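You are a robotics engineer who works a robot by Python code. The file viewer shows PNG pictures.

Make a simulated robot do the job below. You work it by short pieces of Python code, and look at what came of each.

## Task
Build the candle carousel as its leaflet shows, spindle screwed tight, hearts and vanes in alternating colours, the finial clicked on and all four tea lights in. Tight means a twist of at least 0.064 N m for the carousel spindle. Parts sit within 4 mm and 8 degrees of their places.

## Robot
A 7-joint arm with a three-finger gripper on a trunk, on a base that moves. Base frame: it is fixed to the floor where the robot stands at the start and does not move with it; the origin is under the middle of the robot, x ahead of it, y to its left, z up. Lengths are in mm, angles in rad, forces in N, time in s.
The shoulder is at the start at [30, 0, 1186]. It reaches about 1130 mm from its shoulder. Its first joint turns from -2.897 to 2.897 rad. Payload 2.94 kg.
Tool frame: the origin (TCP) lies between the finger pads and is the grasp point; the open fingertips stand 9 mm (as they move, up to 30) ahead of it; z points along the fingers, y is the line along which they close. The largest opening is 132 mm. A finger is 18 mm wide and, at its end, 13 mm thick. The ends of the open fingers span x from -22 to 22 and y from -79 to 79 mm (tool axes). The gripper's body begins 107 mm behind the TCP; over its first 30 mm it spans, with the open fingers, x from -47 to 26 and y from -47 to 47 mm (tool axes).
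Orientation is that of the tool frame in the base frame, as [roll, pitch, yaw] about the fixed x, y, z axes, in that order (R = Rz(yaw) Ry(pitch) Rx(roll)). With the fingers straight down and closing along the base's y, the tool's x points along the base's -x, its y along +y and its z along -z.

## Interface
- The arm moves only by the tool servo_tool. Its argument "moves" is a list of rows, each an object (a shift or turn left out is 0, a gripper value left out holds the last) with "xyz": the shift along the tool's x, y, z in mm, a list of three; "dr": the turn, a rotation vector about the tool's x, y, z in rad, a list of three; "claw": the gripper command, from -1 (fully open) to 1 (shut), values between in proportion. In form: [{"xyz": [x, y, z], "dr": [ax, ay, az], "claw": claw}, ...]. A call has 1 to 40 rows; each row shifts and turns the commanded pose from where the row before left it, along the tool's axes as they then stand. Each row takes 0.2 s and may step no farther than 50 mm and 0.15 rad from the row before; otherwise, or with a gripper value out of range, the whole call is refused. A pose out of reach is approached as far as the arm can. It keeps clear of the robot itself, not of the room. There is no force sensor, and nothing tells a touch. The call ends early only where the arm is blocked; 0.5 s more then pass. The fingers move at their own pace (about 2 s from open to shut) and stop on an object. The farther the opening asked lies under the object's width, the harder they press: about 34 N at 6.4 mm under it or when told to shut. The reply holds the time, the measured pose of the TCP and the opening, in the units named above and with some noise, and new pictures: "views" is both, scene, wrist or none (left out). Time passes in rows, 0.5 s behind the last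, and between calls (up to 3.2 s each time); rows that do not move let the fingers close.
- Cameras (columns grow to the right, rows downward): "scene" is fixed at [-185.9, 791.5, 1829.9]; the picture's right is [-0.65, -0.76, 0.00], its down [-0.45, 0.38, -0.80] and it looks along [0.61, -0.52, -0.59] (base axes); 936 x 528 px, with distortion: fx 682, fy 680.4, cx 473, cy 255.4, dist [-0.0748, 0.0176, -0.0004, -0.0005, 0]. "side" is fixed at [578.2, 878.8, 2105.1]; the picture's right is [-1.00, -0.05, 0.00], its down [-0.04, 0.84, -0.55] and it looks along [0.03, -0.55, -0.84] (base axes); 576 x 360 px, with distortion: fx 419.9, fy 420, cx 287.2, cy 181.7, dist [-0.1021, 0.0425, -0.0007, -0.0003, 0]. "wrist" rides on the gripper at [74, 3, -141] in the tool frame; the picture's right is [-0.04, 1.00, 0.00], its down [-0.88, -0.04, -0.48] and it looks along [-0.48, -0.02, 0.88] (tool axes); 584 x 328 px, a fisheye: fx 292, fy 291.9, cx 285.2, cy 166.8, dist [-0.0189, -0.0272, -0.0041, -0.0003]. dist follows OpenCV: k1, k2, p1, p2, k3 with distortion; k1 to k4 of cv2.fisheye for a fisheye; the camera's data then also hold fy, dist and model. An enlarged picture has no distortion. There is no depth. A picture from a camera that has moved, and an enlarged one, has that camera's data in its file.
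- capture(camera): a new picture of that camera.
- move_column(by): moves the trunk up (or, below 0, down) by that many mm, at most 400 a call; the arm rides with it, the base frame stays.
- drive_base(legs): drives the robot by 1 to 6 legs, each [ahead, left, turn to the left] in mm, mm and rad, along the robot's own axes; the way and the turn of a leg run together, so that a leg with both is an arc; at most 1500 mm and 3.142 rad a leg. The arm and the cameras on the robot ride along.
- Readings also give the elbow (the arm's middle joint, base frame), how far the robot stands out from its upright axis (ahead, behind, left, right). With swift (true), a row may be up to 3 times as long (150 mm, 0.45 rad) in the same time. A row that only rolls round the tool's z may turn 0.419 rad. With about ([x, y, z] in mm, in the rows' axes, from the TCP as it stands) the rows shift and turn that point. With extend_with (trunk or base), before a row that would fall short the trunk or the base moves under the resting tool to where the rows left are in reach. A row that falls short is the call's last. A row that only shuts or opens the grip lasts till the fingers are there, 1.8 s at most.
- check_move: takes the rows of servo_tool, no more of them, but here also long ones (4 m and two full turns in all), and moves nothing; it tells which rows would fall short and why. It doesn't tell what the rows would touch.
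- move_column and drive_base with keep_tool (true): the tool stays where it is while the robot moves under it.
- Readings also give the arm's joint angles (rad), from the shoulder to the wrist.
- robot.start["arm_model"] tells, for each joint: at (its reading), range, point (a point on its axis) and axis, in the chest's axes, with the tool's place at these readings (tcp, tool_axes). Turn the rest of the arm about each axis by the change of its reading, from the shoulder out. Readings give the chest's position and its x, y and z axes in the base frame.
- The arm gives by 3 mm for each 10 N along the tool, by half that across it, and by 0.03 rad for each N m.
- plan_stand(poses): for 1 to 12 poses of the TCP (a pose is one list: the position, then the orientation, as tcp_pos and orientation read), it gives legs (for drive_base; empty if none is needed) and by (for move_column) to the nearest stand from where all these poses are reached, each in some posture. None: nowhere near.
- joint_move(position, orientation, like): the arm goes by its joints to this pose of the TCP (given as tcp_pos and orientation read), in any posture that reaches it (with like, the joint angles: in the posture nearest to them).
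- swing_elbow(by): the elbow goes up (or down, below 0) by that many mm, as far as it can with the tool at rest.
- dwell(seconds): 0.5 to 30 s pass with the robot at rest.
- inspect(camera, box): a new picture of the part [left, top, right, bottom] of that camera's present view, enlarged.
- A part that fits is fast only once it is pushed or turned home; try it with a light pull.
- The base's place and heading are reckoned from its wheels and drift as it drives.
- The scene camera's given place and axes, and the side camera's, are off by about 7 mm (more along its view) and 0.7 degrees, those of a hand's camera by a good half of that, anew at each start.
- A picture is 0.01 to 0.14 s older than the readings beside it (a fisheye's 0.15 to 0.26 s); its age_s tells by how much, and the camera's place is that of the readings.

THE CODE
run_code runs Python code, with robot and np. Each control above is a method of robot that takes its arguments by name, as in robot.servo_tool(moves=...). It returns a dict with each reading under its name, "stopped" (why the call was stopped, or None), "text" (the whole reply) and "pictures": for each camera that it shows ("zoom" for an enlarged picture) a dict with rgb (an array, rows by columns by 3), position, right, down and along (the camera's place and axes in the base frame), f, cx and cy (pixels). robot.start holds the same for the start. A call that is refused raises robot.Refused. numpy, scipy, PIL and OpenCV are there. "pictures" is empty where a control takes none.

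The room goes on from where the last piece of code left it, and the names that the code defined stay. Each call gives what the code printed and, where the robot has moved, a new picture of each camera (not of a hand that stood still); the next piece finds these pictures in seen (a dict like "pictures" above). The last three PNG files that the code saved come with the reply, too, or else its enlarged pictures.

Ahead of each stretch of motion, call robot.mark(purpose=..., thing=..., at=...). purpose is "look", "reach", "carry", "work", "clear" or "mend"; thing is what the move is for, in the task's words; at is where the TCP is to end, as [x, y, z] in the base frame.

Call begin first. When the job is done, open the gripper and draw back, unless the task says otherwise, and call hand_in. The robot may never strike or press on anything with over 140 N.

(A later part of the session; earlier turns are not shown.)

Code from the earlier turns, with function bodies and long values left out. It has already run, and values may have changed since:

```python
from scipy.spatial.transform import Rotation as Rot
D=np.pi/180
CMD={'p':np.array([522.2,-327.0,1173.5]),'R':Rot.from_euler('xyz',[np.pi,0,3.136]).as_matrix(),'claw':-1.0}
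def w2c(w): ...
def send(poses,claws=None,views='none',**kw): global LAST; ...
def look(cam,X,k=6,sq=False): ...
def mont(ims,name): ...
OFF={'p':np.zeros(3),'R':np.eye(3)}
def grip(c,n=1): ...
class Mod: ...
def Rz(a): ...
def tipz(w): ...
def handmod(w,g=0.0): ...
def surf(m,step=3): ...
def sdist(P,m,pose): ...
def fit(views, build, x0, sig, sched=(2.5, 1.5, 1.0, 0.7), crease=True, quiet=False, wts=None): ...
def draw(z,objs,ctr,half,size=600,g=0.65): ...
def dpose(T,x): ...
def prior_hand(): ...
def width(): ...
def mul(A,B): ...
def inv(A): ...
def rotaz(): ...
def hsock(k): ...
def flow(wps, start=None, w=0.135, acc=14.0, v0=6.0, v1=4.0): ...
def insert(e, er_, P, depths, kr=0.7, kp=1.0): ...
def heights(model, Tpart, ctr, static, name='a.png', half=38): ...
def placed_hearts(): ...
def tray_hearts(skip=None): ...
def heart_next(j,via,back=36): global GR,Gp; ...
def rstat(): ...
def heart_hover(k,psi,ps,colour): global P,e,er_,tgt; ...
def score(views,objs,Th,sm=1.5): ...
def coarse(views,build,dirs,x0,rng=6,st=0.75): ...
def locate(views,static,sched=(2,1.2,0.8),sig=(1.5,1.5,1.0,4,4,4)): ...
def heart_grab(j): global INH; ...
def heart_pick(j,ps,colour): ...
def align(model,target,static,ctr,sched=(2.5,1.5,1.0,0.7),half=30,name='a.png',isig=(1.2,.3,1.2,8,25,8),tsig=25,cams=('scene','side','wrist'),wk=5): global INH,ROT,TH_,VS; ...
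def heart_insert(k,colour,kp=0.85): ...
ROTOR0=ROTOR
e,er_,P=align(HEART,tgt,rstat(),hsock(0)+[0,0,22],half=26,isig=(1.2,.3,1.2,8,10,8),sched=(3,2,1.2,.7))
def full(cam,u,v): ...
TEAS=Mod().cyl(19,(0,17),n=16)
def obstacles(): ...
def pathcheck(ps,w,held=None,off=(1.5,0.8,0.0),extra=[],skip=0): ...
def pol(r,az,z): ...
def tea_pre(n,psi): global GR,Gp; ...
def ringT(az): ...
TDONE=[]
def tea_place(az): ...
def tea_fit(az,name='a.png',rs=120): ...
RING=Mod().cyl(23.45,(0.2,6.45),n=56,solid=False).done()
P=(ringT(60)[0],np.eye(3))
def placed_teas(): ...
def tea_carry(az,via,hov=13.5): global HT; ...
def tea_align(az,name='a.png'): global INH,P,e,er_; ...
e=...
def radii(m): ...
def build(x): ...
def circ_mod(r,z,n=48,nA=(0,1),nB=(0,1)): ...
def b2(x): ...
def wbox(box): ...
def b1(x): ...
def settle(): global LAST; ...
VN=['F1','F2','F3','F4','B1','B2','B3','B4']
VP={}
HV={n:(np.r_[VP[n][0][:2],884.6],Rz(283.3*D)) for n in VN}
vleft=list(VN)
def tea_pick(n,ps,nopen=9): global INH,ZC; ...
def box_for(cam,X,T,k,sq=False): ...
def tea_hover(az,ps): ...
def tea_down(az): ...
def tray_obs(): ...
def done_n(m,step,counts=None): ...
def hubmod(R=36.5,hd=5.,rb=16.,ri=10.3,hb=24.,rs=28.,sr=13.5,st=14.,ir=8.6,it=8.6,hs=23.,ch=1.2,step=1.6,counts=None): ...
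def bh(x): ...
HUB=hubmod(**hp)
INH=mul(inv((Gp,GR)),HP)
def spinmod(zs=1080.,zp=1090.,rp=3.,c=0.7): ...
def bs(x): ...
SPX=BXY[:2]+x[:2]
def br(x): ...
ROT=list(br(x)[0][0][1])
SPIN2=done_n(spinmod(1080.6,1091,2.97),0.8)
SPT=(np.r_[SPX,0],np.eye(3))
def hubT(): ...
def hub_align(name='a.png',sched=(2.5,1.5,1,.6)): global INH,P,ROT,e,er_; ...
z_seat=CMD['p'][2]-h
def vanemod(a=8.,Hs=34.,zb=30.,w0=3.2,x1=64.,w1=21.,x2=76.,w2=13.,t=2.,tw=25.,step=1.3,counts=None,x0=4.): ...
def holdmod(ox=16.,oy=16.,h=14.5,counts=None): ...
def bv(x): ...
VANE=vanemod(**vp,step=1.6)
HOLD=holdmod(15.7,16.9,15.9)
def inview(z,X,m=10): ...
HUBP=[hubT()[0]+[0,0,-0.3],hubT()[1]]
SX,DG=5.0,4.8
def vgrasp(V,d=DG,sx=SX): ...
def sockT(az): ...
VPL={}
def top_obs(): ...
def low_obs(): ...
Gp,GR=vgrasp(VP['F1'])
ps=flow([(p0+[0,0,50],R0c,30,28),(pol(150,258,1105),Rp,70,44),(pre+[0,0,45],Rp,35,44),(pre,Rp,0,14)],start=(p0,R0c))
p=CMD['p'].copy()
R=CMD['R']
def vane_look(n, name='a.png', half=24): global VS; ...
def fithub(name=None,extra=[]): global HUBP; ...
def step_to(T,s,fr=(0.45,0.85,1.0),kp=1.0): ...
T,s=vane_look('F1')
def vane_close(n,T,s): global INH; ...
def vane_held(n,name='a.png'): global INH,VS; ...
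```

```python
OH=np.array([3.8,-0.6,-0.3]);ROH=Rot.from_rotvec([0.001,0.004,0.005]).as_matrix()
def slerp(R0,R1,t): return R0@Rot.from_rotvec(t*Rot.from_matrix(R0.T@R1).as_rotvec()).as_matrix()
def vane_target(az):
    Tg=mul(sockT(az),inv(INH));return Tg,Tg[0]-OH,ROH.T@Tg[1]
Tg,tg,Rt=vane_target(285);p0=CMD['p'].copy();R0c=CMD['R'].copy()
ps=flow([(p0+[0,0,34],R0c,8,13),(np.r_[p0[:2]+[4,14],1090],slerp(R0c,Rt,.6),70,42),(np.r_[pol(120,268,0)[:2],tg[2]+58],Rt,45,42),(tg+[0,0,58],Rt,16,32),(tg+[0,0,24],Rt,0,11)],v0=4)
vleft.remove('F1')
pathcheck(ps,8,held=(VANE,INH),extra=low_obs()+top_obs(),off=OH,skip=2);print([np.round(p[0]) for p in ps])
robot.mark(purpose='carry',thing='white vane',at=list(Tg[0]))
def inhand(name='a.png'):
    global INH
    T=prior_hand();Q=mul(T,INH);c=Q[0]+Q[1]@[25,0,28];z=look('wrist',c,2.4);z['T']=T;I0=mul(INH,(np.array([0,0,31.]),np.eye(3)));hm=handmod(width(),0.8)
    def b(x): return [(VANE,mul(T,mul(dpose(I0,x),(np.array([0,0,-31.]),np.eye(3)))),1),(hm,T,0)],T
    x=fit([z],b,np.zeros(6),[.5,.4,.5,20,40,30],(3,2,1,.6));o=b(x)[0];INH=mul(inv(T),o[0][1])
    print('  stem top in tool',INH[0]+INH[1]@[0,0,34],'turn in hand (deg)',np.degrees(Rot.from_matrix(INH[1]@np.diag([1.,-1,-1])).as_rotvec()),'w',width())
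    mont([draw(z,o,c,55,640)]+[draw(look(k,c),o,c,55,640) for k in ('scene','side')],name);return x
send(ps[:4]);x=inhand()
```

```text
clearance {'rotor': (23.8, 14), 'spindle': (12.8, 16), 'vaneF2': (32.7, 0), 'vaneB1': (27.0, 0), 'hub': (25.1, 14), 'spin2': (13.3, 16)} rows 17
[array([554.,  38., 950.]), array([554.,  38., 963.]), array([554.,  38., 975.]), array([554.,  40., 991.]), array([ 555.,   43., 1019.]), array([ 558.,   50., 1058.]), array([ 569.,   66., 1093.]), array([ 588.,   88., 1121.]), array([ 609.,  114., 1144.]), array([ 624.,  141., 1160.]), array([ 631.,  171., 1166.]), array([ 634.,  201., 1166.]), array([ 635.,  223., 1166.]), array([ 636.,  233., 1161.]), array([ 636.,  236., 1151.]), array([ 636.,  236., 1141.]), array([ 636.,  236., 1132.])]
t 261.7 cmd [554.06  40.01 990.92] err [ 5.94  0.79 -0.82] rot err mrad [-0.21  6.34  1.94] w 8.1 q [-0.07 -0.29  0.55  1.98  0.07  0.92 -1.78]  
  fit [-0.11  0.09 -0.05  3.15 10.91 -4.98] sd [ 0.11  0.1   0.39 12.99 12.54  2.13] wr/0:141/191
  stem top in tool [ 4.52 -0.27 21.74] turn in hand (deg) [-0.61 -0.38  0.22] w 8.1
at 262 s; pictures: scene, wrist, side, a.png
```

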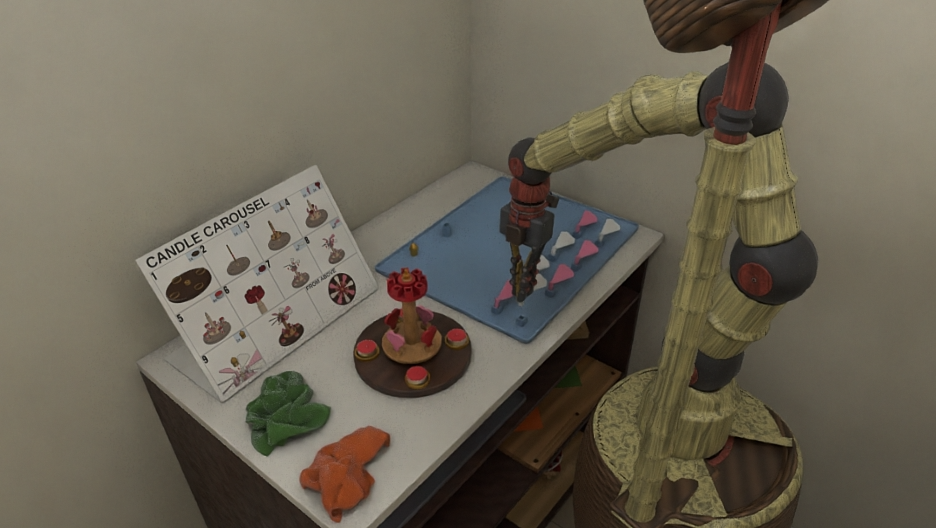

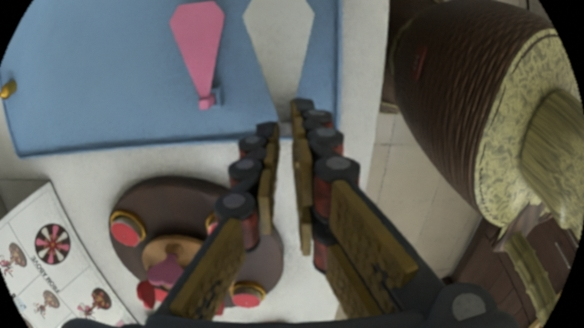

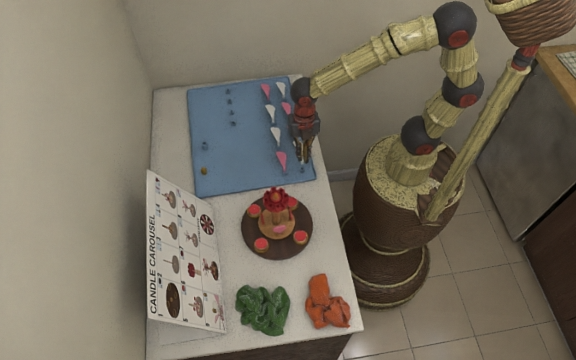

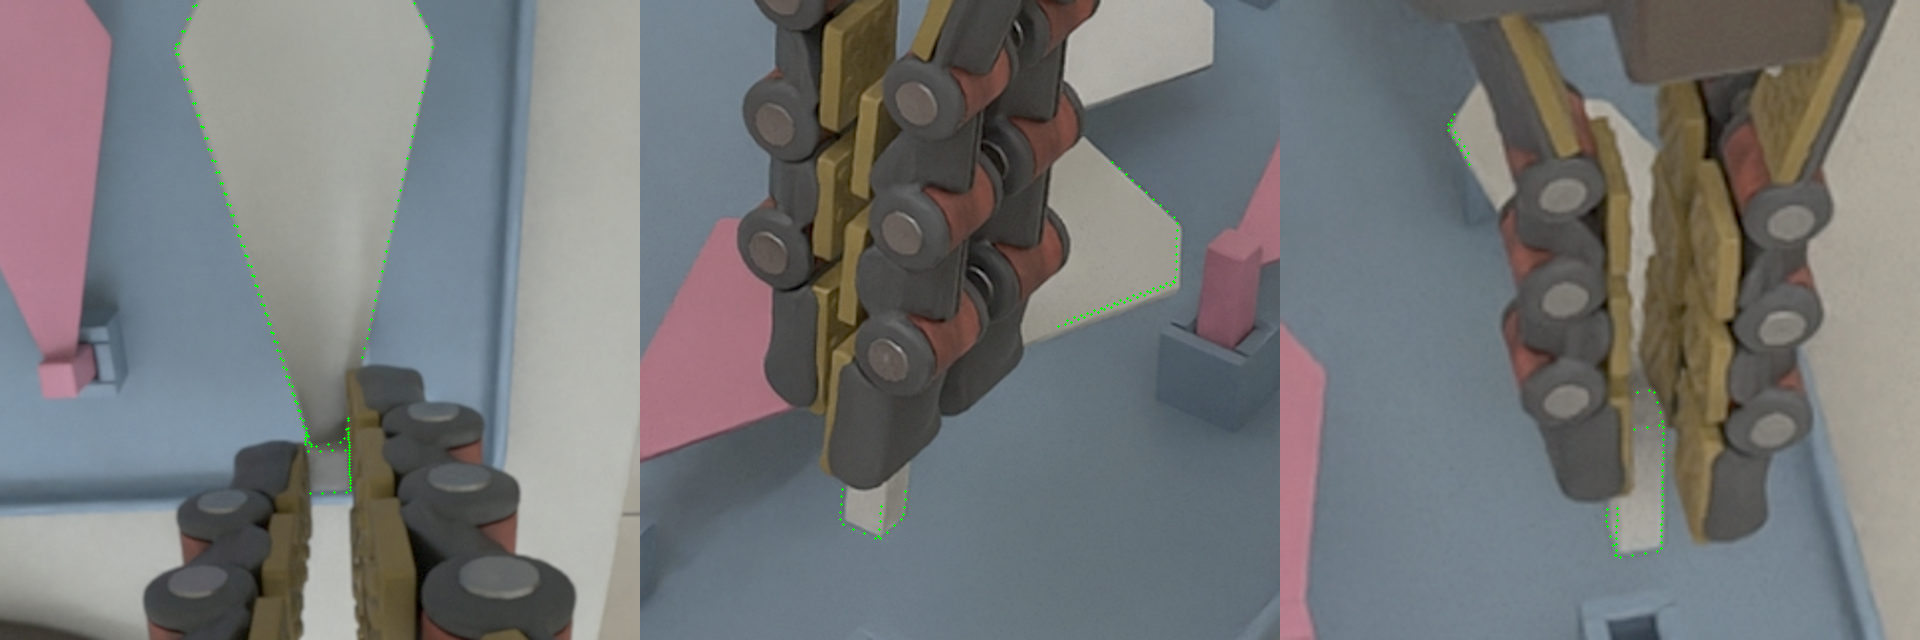

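```python
Tg,tg,Rt=vane_target(285);p0=CMD['p'].copy();R0c=CMD['R'].copy()
ps=flow([(np.r_[p0[:2]+[4,14],1090],slerp(R0c,Rt,.6),70,42),(np.r_[pol(120,268,0)[:2],tg[2]+58],Rt,45,42),(tg+[0,0,58],Rt,16,32),(tg+[0,0,24],Rt,0,11)],v0=10)
assert pathcheck(ps,8,held=(VANE,INH),extra=low_obs()+top_obs(),off=OH,skip=2)>10
UP=(np.array([0,0,31.]),np.eye(3));DN=(np.array([0,0,-31.]),np.eye(3))
def vane_align(az,name='a.png',first=False,half=27):
    global e,er_,P,INH,HUBP,VS,TH_
    T0_=prior_hand();hm=handmod(width(),0.5);ctr=sockT(az)[0]+[0,0,22];I0=mul(INH,UP);H0=list(HUBP);V0={a:mul(inv(HUBP),VPL[a]) for a in VPL}
    vs=[look('scene',ctr),look('side',ctr),look('wrist',ctr+sockT(az)[1]@[10,0,0],2.2)];VS=vs
    def build(x):
        T=dpose(T0_,x[:6]);Q=mul(T,mul(dpose(I0,x[6:12]),DN));Hh=dpose(H0,x[12:18])
        return [(VANE,Q,1),(HUB,Hh,1),(SPIN2,SPT,1)]+[(VANE,mul(Hh,V0[a]),1) for a in V0]+[(RING,ringT(a),1) for a in TDONE]+[(TEAS,ringT(a),0) for a in TDONE]+[(ROTOR0,ROT,0)]+[(m,T_,0) for _,m,T_ in placed_hearts()]+[(hm,T,0)],T
    x=np.zeros(18)
    if first: x=coarse(vs[2:],build,np.eye(18)[:2],x,rng=5.25)
    else: x[:3]=0.6*(OFF['p']+CMD['p']-T0_[0])+0.4*BIAS[0];x=coarse(vs[2:],build,np.eye(18)[:2],x,rng=2.25)
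    x=fit(vs,build,x,[1.5,1.5,1.2,4,4,4, .3,.2,.4,8,20,8, .4,.4,.3,5,5,12],(2,1.4,1,.6));objs,T=build(x);INH=mul(dpose(I0,x[6:12]),DN);TH_=T
    BIAS[0]=T[0]-T0_[0];HUBP=list(objs[1][1])
    for a in V0: VPL[a]=mul(HUBP,V0[a])
    OFF['p']=T[0]-CMD['p'];OFF['R']=T[1]@CMD['R'].T
    P=objs[0][1];St=sockT(az);e=P[0]-St[0];er_=Rot.from_matrix(P[1]@St[1].T).as_rotvec()
    print('  off',OFF['p'],1000*Rot.from_matrix(OFF['R']).as_rotvec(),'| foot - place (rad,tan,z)',St[1].T@e,'deg',np.degrees(St[1].T@er_),'hub yaw',round(np.degrees(np.arctan2(HUBP[1][1,0],HUBP[1][0,0])),2),'top in tool',INH[0]+INH[1]@[0,0,34])
    mont([draw(z_,objs,ctr,half,640,0.55) for z_ in vs],name)
BIAS=[np.zeros(3)]
send(ps);settle();vane_align(285,first=True)
```

```text
clearance {'rotor': (23.2, 11), 'spindle': (13.0, 13), 'vaneF2': (39.1, 0), 'hub': (24.5, 11), 'spin2': (13.6, 13)} rows 14
t 264.9 cmd [ 636.17  235.58 1132.28] err [ 6.33  2.42 -0.38] rot err mrad [1.3  2.95 2.85] w 8.1 q [-0.48 -0.03  0.35  1.54 -0.01  1.26 -1.36]  
  coarse 4.69 (np.float64(-0.75), np.float64(-1.5))
  fit [ -0.89  -1.48  -0.68  -0.74  -1.25  -0.22  -0.28  -0.13   0.     2.22 -50.73  -8.82  -0.02  -0.01   0.06   0.22   1.46  -0.18] sd [0.1  0.16 0.23 0.98 0.82 1.29 0.09 0.08 0.27 4.74 5.42 1.72 0.05 0.05 0.06 1.84 1.74 1.19] sc/0:58/101 sc/1:657/686 sc/2:74/99 si/0:33/42 si/1:659/708 si/2:70/97 si/5:35/41 si/6:50/57 wr/0:142/189 wr/1:96/131 wr/2:61/78 wr/3:20/27 wr/5:56/56 wr/6:45/46
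  off [ 4.25 -0.62 -1.57] [0.18 2.82 2.16] | foot - place (rad,tan,z) [-1.68  0.64 22.73] deg [0.25 2.8  0.39] hub yaw 15.3 top in tool [ 4.4  -0.39 21.75]
at 265 s; pictures: scene, wrist, side, a.png
```

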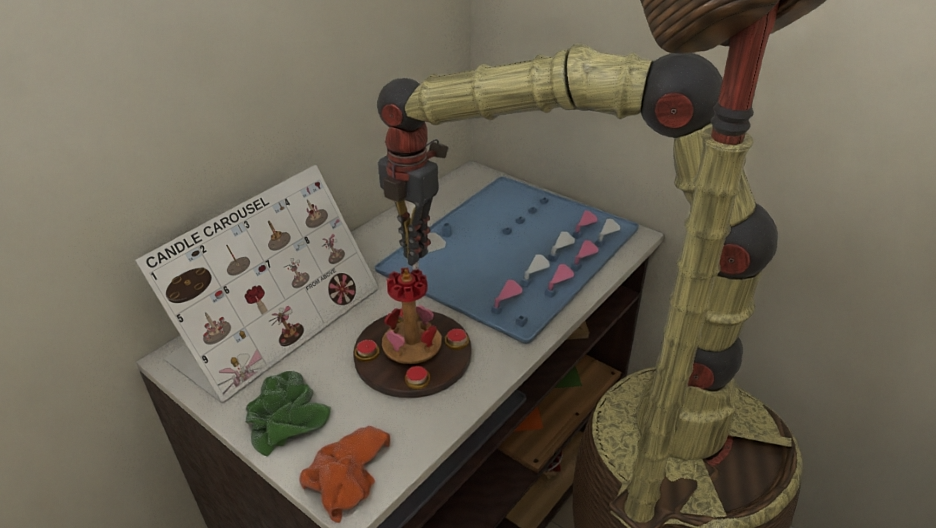

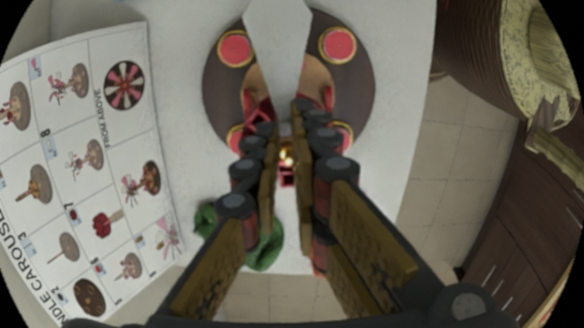

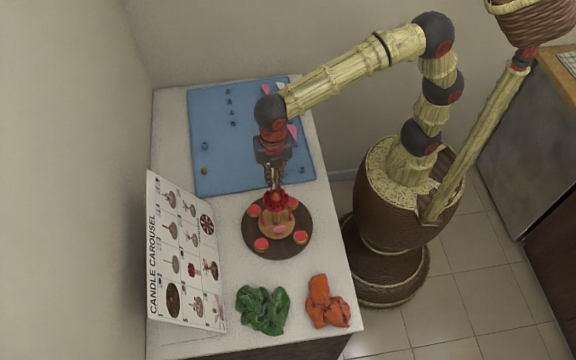

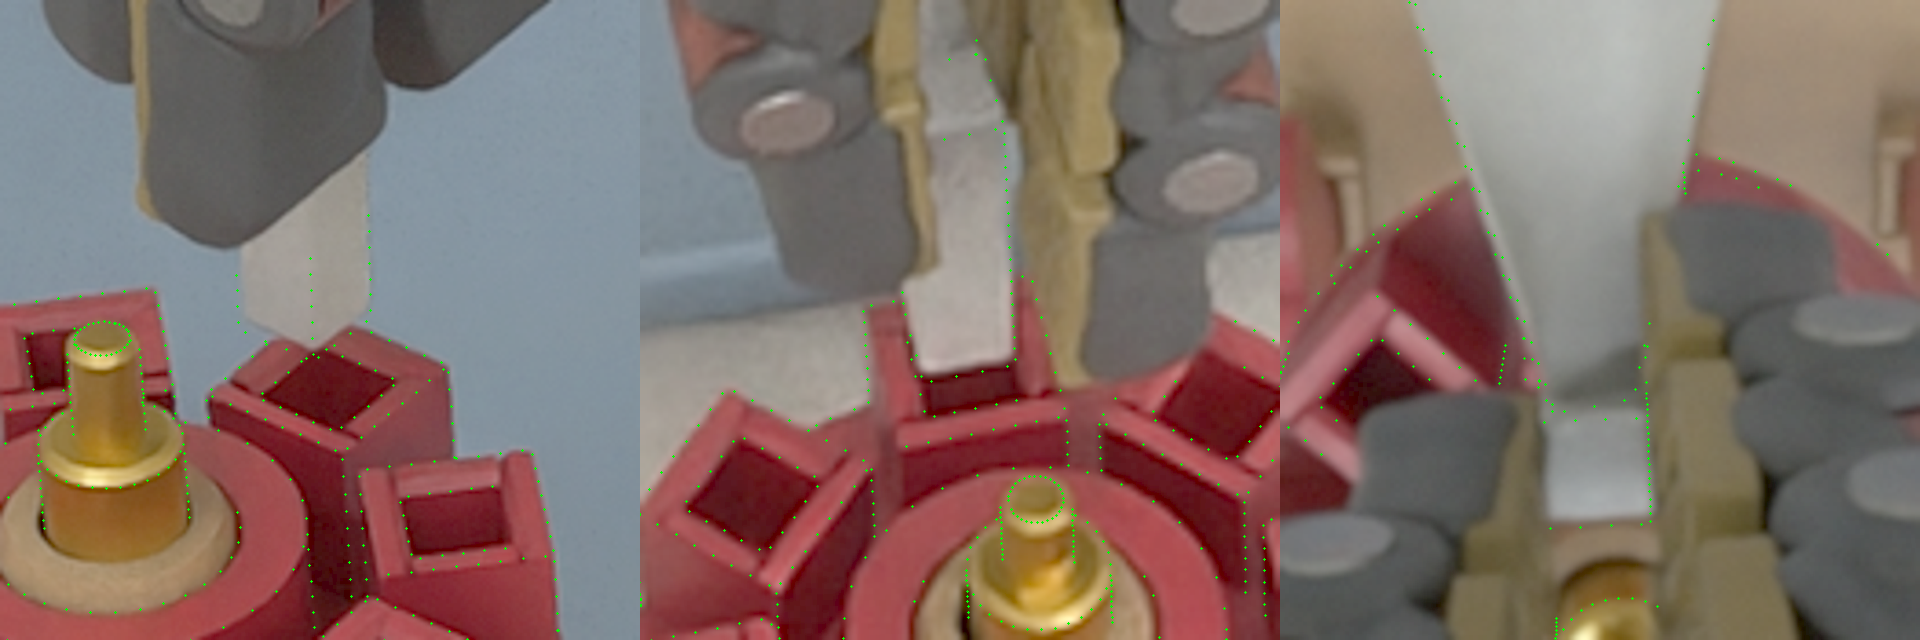

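```python
c=P[0]+P[1]@[40,0,28];hm=handmod(width(),0.5)
zz=[look('scene',c),look('side',c),look('wrist',c,2.4)];zz[2]['T']=TH_
objs=[(VANE,P,1),(hm,TH_,0)]
mont([draw(z_,objs,c,52,640) for z_ in zz],'a.png')
I_=INH;x=inhand('b.png');INH=I_
```

```text
fit [-0.09  0.01 -0.08  9.49  9.27  0.8 ] sd [ 0.12  0.1   0.4   7.8  11.11  1.86] wr/0:146/193
  stem top in tool [ 4.28 -0.35 21.66] turn in hand (deg) [ 0.05 -2.75 -0.27] w 8.1
at 265 s; pictures: a.png, b.png
```

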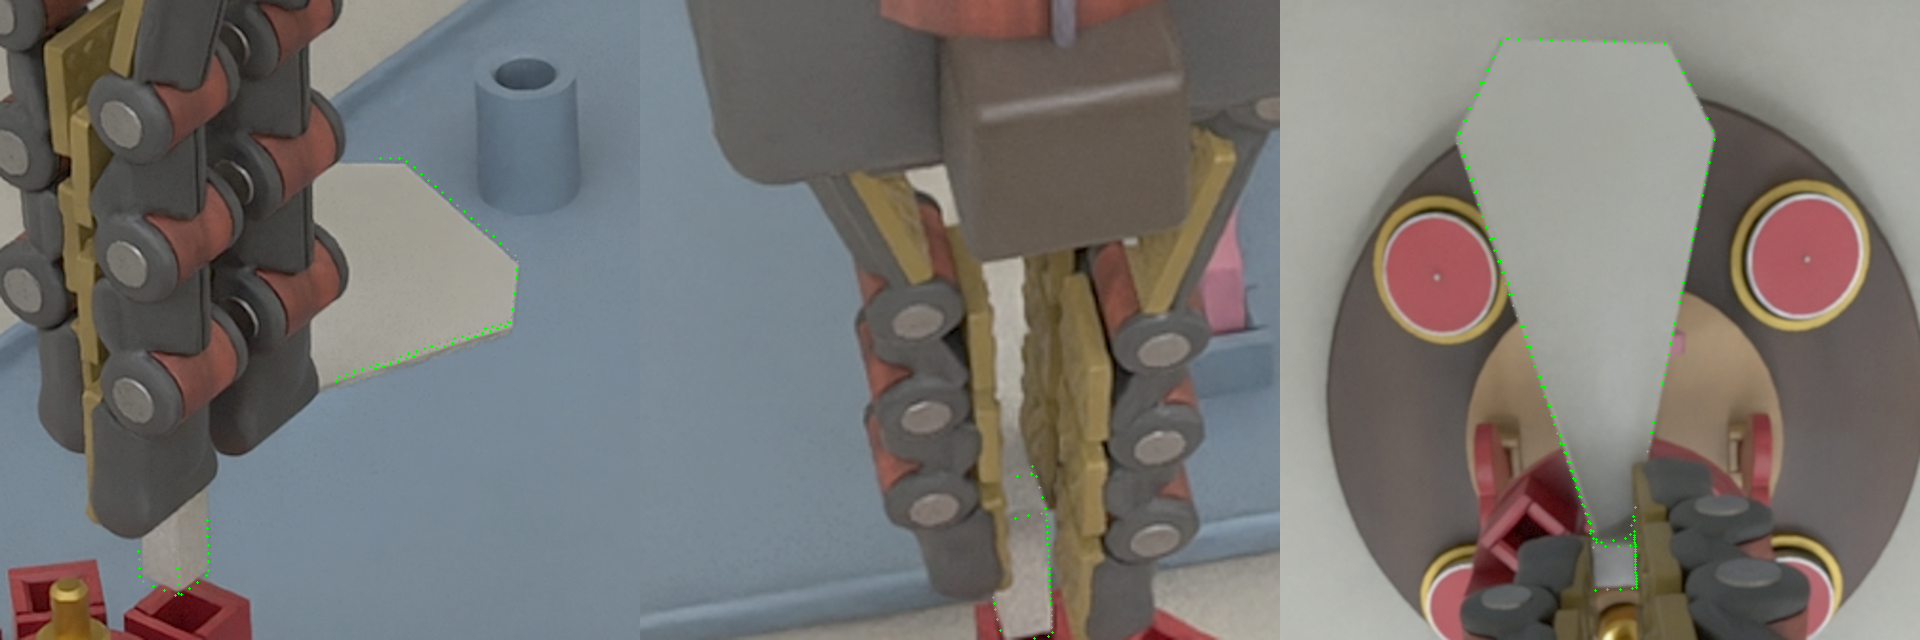

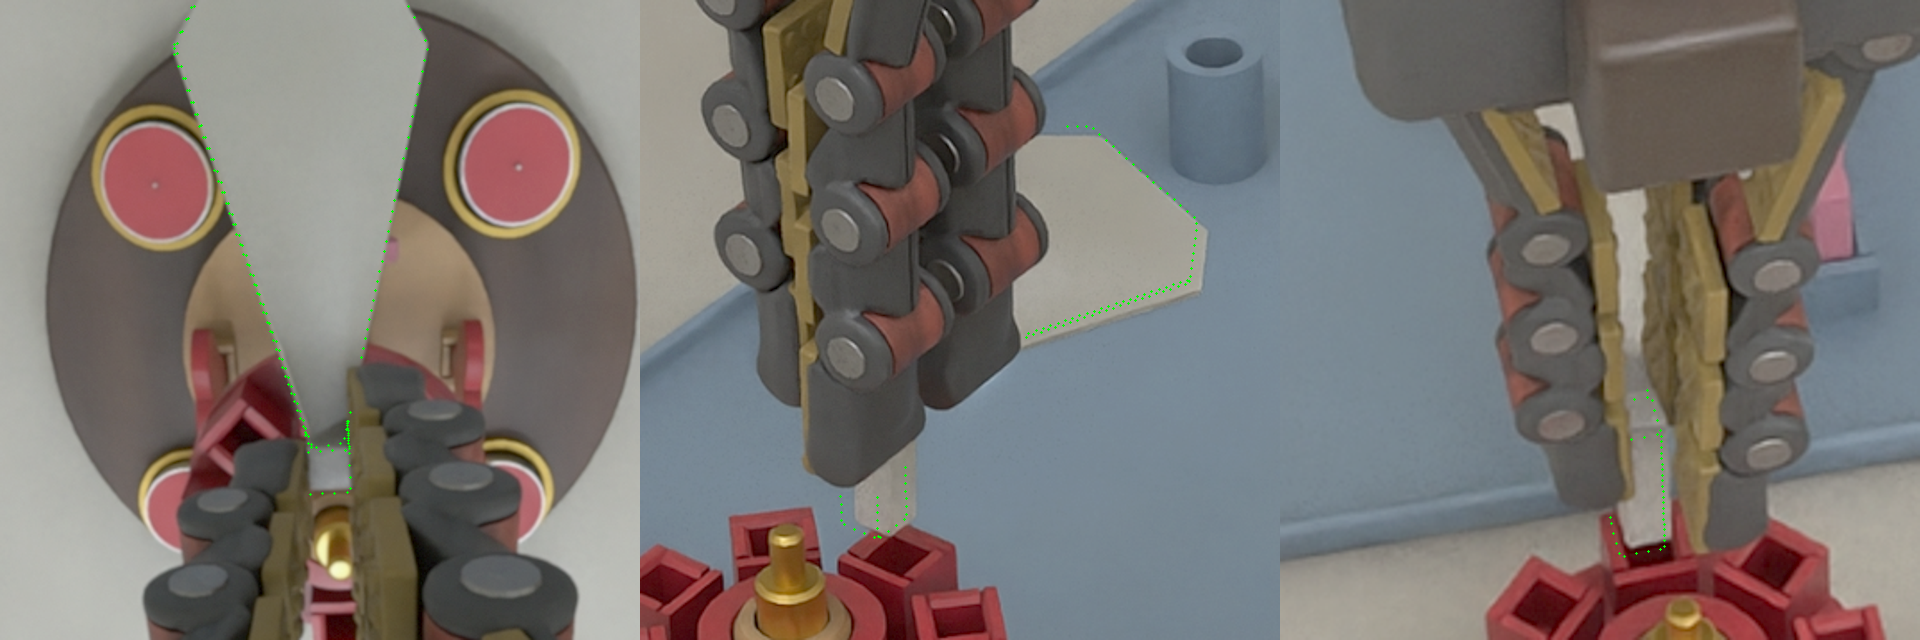

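```python
def vane_mouth(az,kr=0.5,h1=17.6):
    St=sockT(az);h=e[2];ee=e-St[1]@[0.35,0,0]
    insert(ee,er_,P,[(h-h1)*0.45,h-h1],kp=0.95,kr=kr);settle();vane_align(az,'b.png')
vane_mouth(285)
```

```text
t 266.4 cmd [ 635.82  234.93 1127.06] err [ 4.48  2.57 -3.06] rot err mrad [-0.59  0.27  7.16] w 8.1 q [-0.5  -0.02  0.35  1.55 -0.04  1.26 -1.34]  
  coarse 4.85 (np.float64(0.0), np.float64(0.0))
  fit [  0.64  -2.21   0.5   -0.35   0.78  -1.27   0.04  -0.01  -0.27  -1.47 -15.39   0.35   0.01  -0.01  -0.02   0.33   0.46  -0.24] sd [0.1  0.15 0.22 0.96 0.81 1.24 0.09 0.08 0.26 4.36 4.39 1.66 0.05 0.05 0.06 1.9  1.77 1.23] sc/0:69/100 sc/1:634/676 sc/2:74/99 si/0:34/41 si/1:636/686 si/2:74/97 si/5:35/41 si/6:50/57 wr/0:133/195 wr/1:85/108 wr/2:68/77 wr/3:15/23 wr/5:56/56 wr/6:50/51
  off [ 4.7   0.4  -1.98] [-0.93  1.19  5.69] | foot - place (rad,tan,z) [-1.02  0.76 17.52] deg [0.13 2.17 0.4 ] hub yaw 15.28 top in tool [ 4.49 -0.41 21.48]
at 267 s; pictures: scene, wrist, side, b.png
```

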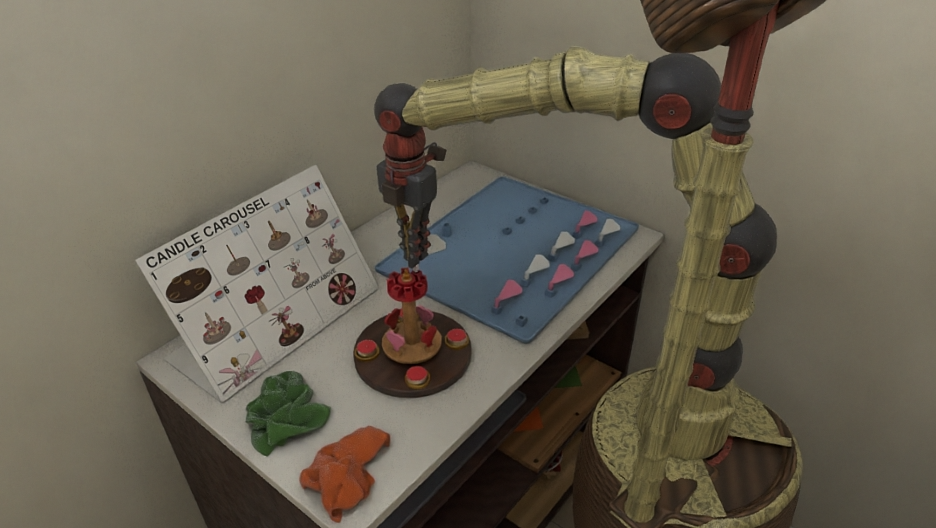

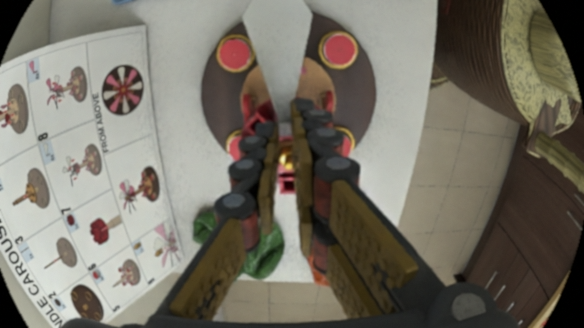

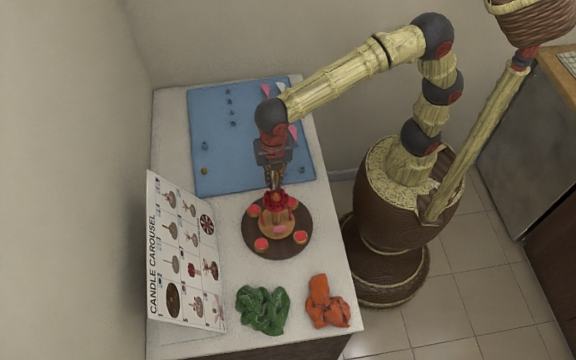

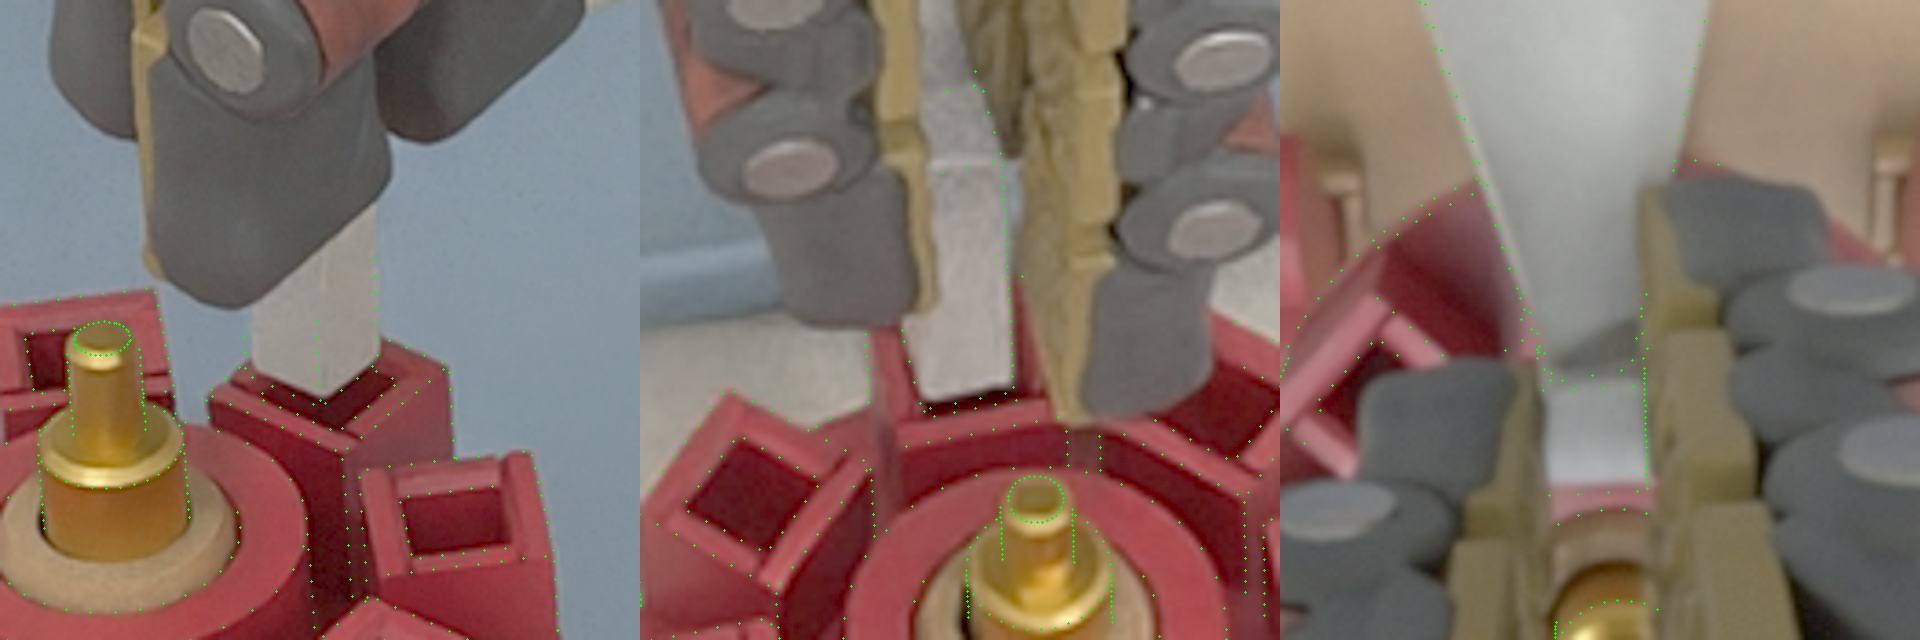

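```python
def vane_enter(az,h2=11.0):
    St=sockT(az);h=e[2];el=St[1].T@e;d=np.array([0.25-el[0],-el[1]*0.9,0]);p0=CMD['p'].copy();R=CMD['R']
    ps=[(p0+St[1]@d+[0,0,-dz],R) for dz in ([0.3] if np.hypot(*d[:2])>0.6 else [])+[h-15.2,h-13.2,h-h2]]
    send(ps);settle();vane_align(az,'c.png')
vane_enter(285)
```

```text
t 268.0 cmd [ 635.5   233.52 1120.54] err [3.8  1.28 1.36] rot err mrad [-0.06 -1.66  7.23] w 8.1 q [-0.49 -0.03  0.36  1.56 -0.04  1.24 -1.34]  
  coarse 4.86 (np.float64(-0.75), np.float64(0.0))
  fit [-0.13 -1.33 -1.02 -0.41  0.94 -1.24  0.01  0.04 -0.03 -0.72  3.12 -1.36 -0.49 -0.33  0.55 32.71 -0.04  6.24] sd [0.1  0.17 0.23 1.01 0.78 1.23 0.09 0.08 0.28 4.6  5.24 1.64 0.05 0.06 0.06 2.13 1.84 1.28] sc/0:54/89 sc/1:614/660 sc/2:76/99 si/0:29/31 si/1:641/690 si/2:68/97 si/5:36/41 si/6:50/57 wr/0:144/191 wr/1:63/91 wr/2:52/68 wr/3:18/19 wr/5:56/56 wr/6:59/63
  off [ 3.71 -0.08  0.06] [-1.6   0.06  5.66] | foot - place (rad,tan,z) [-0.17 -0.47 13.42] deg [-0.36  0.13  0.11] hub yaw 15.64 top in tool [ 4.49 -0.37 21.45]
at 269 s; pictures: scene, wrist, side, c.png
```

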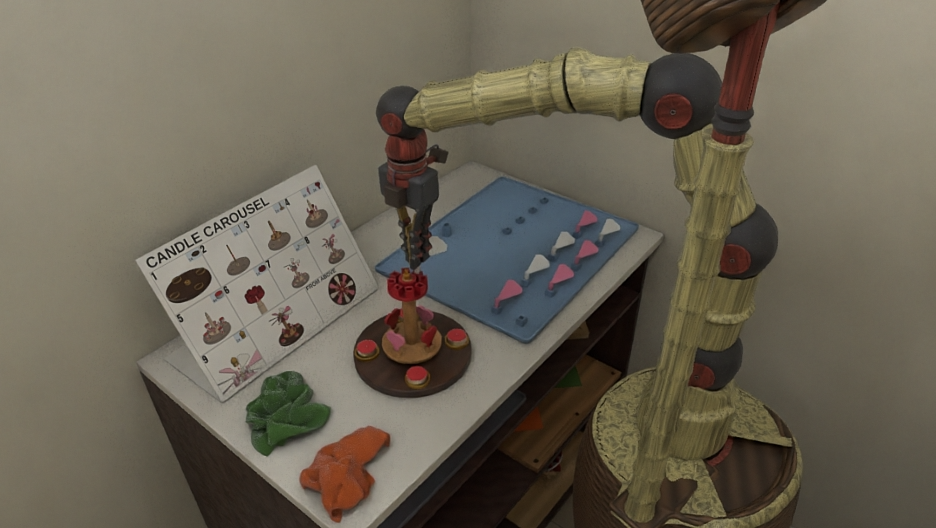

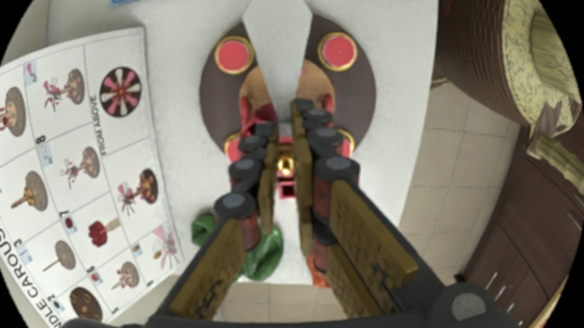

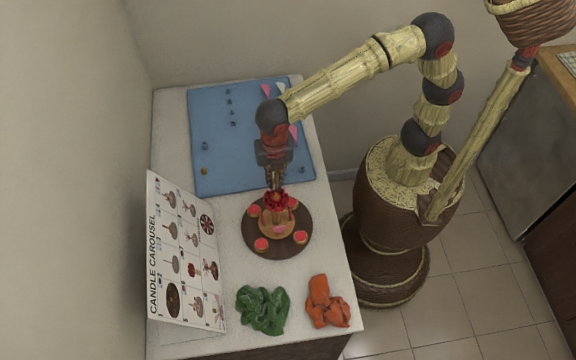

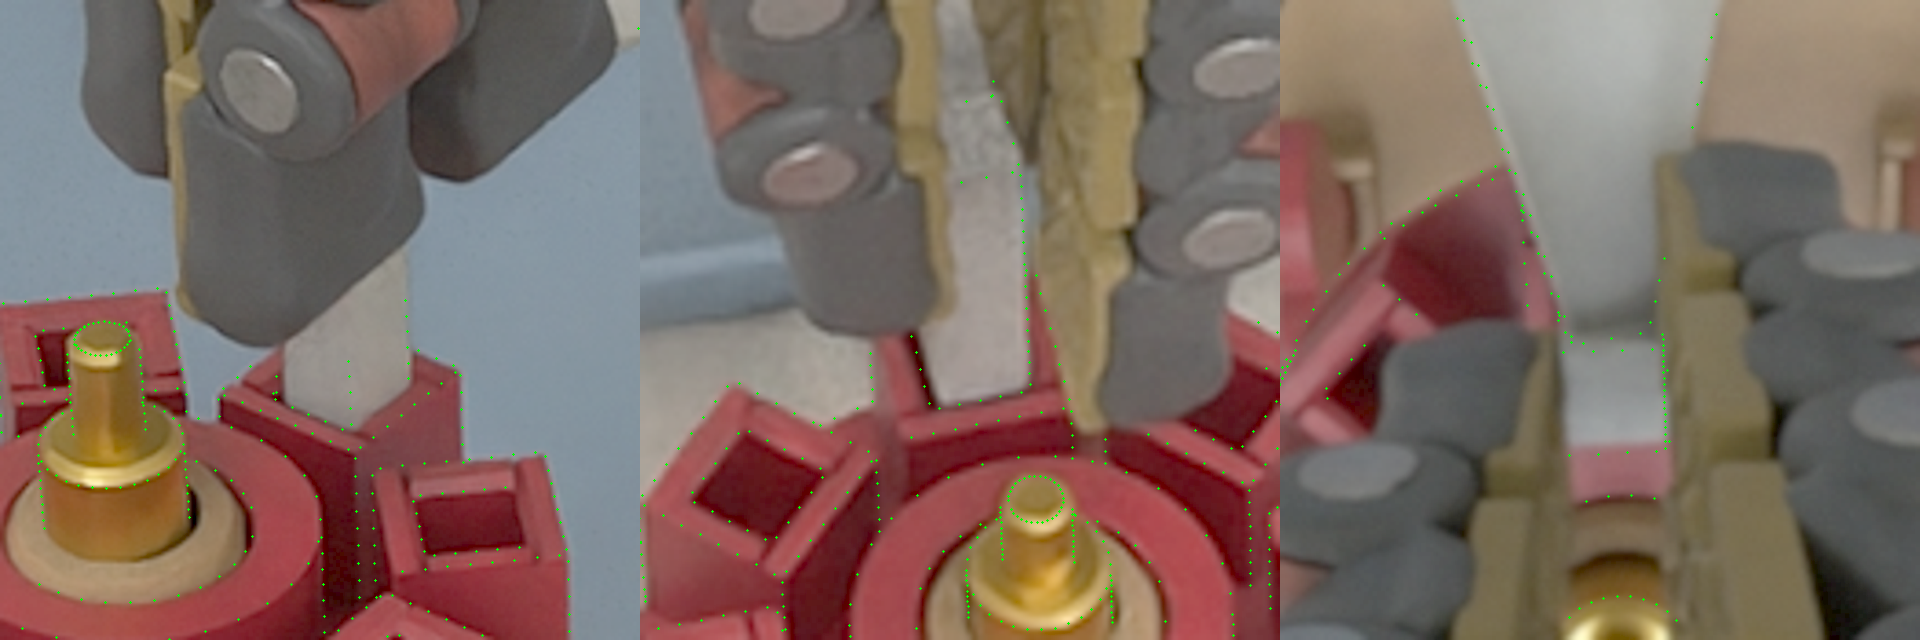

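```python
St=sockT(285);p0=CMD['p'].copy();R=CMD['R'];d=Rz(285.3*D)@[-0.35,0.75,0]
send([(p0+d*0.6+[0,0,1.6],R),(p0+d+[0,0,1.4],R),(p0+d+[0,0,-0.3],R)]);settle();vane_align(285,'c.png');print(HUBP[0],1000*HUBP[1][:2,2])
```

```text
t 269.6 cmd [ 636.13  234.06 1120.24] err [ 3.67  2.24 -0.34] rot err mrad [-0.59  0.27  7.16] w 8.1 q [-0.49 -0.02  0.36  1.56 -0.04  1.24 -1.34]  
  coarse 4.83 (np.float64(-0.75), np.float64(0.0))
  fit [  0.42  -2.2   -1.18  -1.14  -0.28  -0.45   0.05  -0.02  -0.04   0.09  -3.82   0.9    0.27   0.05  -0.52 -25.68  -0.54 -17.69] sd [0.1  0.16 0.23 1.   0.8  1.26 0.09 0.08 0.27 4.81 4.99 1.66 0.05 0.06 0.06 2.07 1.84 1.29] sc/0:58/86 sc/1:622/661 sc/2:74/99 si/0:28/30 si/1:634/676 si/2:75/97 si/5:37/41 si/6:52/57 wr/0:131/190 wr/1:63/89 wr/2:41/66 wr/3:16/19 wr/5:56/56 wr/6:56/62
  off [ 3.36  0.22 -1.59] [-1.89  1.17  6.07] | foot - place (rad,tan,z) [-0.5   0.1  11.33] deg [-0.08  1.78  1.1 ] hub yaw 14.63 top in tool [ 4.55 -0.4  21.41]
[ 633.93  257.79 1046.35] [ 1.46 -8.16]
at 270 s; pictures: scene, wrist, side, c.png
```

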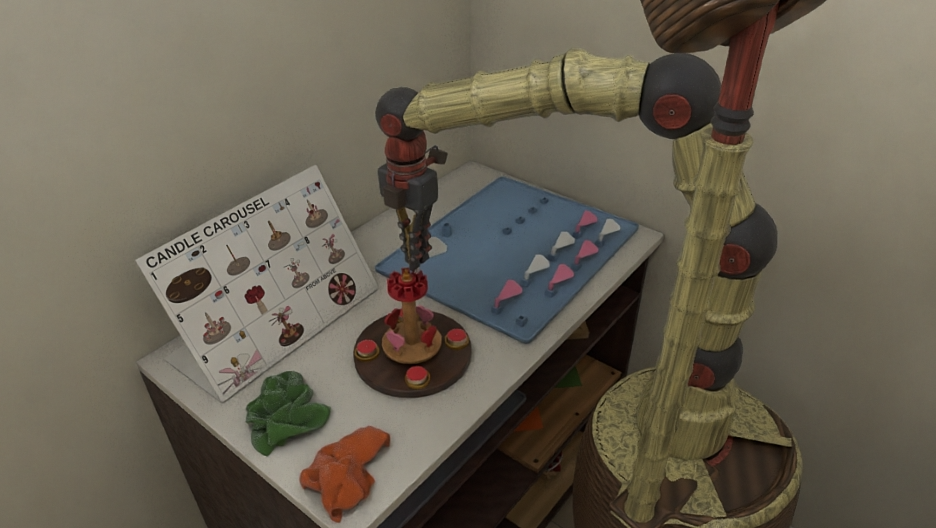

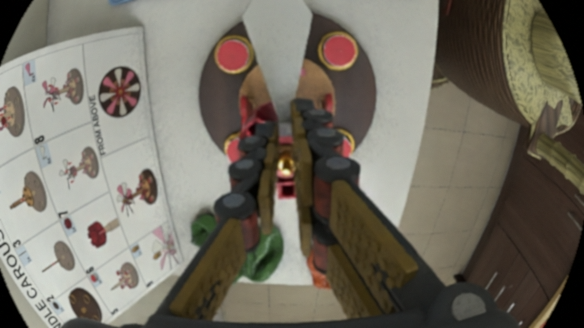

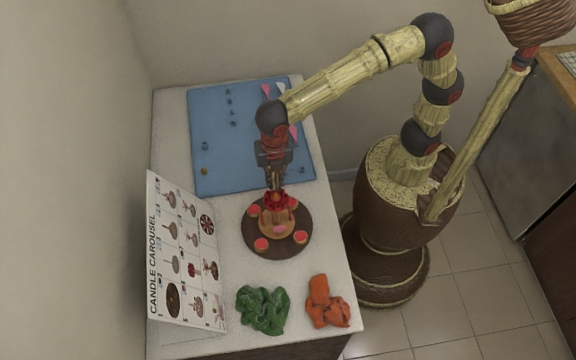

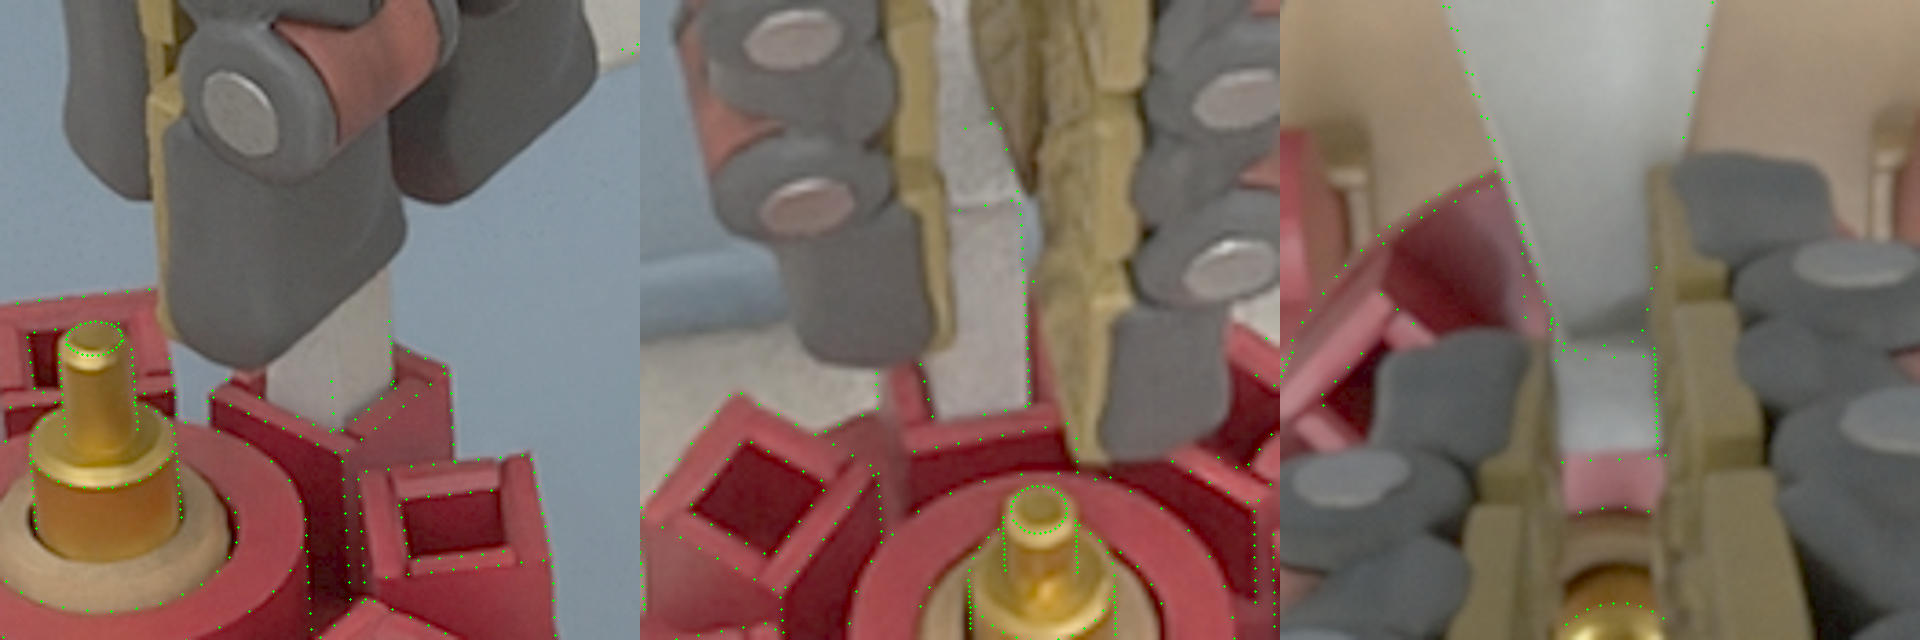

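```python
def tipgap(T,w):
    # least distance of the fingertips' boxes to pin and shoulder
    m=Mod();tz=tipz(w)
    for sg,xs in [(1,(4,22)),(1,(-22,-4)),(-1,(-9,9))]: m.box(xs,sorted([sg*w/2-0.2,sg*(w/2+13)-0.2]),(tz-22,tz))
    P_=surf(m,0.5)@T[1].T+T[0];r=np.linalg.norm(P_[:,:2]-SPX,axis=1);z=P_[:,2]
    a=np.maximum(r-3,z-1091).min();b=np.maximum(r-5.7,z-1080.6).min()
    return round(a,2),round(b,2),{k:round(sdist(P_,VANE,VPL[k]).min(),2) for k in VPL}
St=sockT(285);el=St[1].T@e;top=St[1].T@(P[0]+P[1]@[0,0,31]-St[0]);print(top)
d=St[1]@[-top[0]*0.8,-top[1]*0.5,0];h=e[2]
for dz in (2,6,h-1,h): print(dz,tipgap((TH_[0]+d-[0,0,dz],TH_[1]),8.1))
```

```text
[ 0.46  0.15 42.31]
2 (np.float64(2.25), np.float64(8.19), {})
6 (np.float64(2.21), np.float64(4.23), {})
10.329034573315766 (np.float64(2.17), np.float64(-0.05), {})
11.329034573315766 (np.float64(2.17), np.float64(-0.42), {})
at 270 s; pictures: none, as the robot has not moved
```

```python
p0=CMD['p'].copy();R=CMD['R']
send([(p0+d*min(1,f*2)-[0,0,(h-0.2)*f],R) for f in (0.25,0.55,0.82,1.0)]);settle();vane_align(285,'c.png');print(HUBP[0],1000*HUBP[1][:2,2],tipgap(TH_,8.1))
```

```text
t 271.2 cmd [ 635.96  234.4  1109.12] err [ 3.84  1.4  -0.52] rot err mrad [-0.59  0.27  7.16] w 8.1 q [-0.5  -0.02  0.37  1.57 -0.04  1.22 -1.34]  
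  coarse 4.85 (np.float64(-0.75), np.float64(0.0))
  fit [-0.41 -1.81 -0.67 -0.53 -0.13 -0.71 -0.04 -0.04 -0.13 -3.35  2.32 -0.9   0.15 -0.27 -0.03 -5.66  0.1   8.08] sd [0.09 0.16 0.23 1.03 0.77 1.2  0.09 0.08 0.29 5.62 5.2  1.82 0.05 0.06 0.06 2.13 1.85 1.33] sc/0:52/76 sc/1:573/619 sc/2:60/95 si/0:21/23 si/1:594/640 si/2:87/96 si/5:37/41 si/6:50/57 wr/0:142/183 wr/1:63/95 wr/2:47/66 wr/3:15/16 wr/5:56/56 wr/6:55/63
  off [ 3.46  0.09 -1.07] [-1.43  1.17  6.7 ] | foot - place (rad,tan,z) [-0.89 -0.29  0.73] deg [-0.17  1.99  0.71] hub yaw 15.09 top in tool [ 4.51 -0.44 21.28]
[ 634.07  257.53 1046.32] [ 1.6  -2.48] (np.float64(2.2), np.float64(-0.32), {})
at 272 s; pictures: scene, wrist, side, c.png
```

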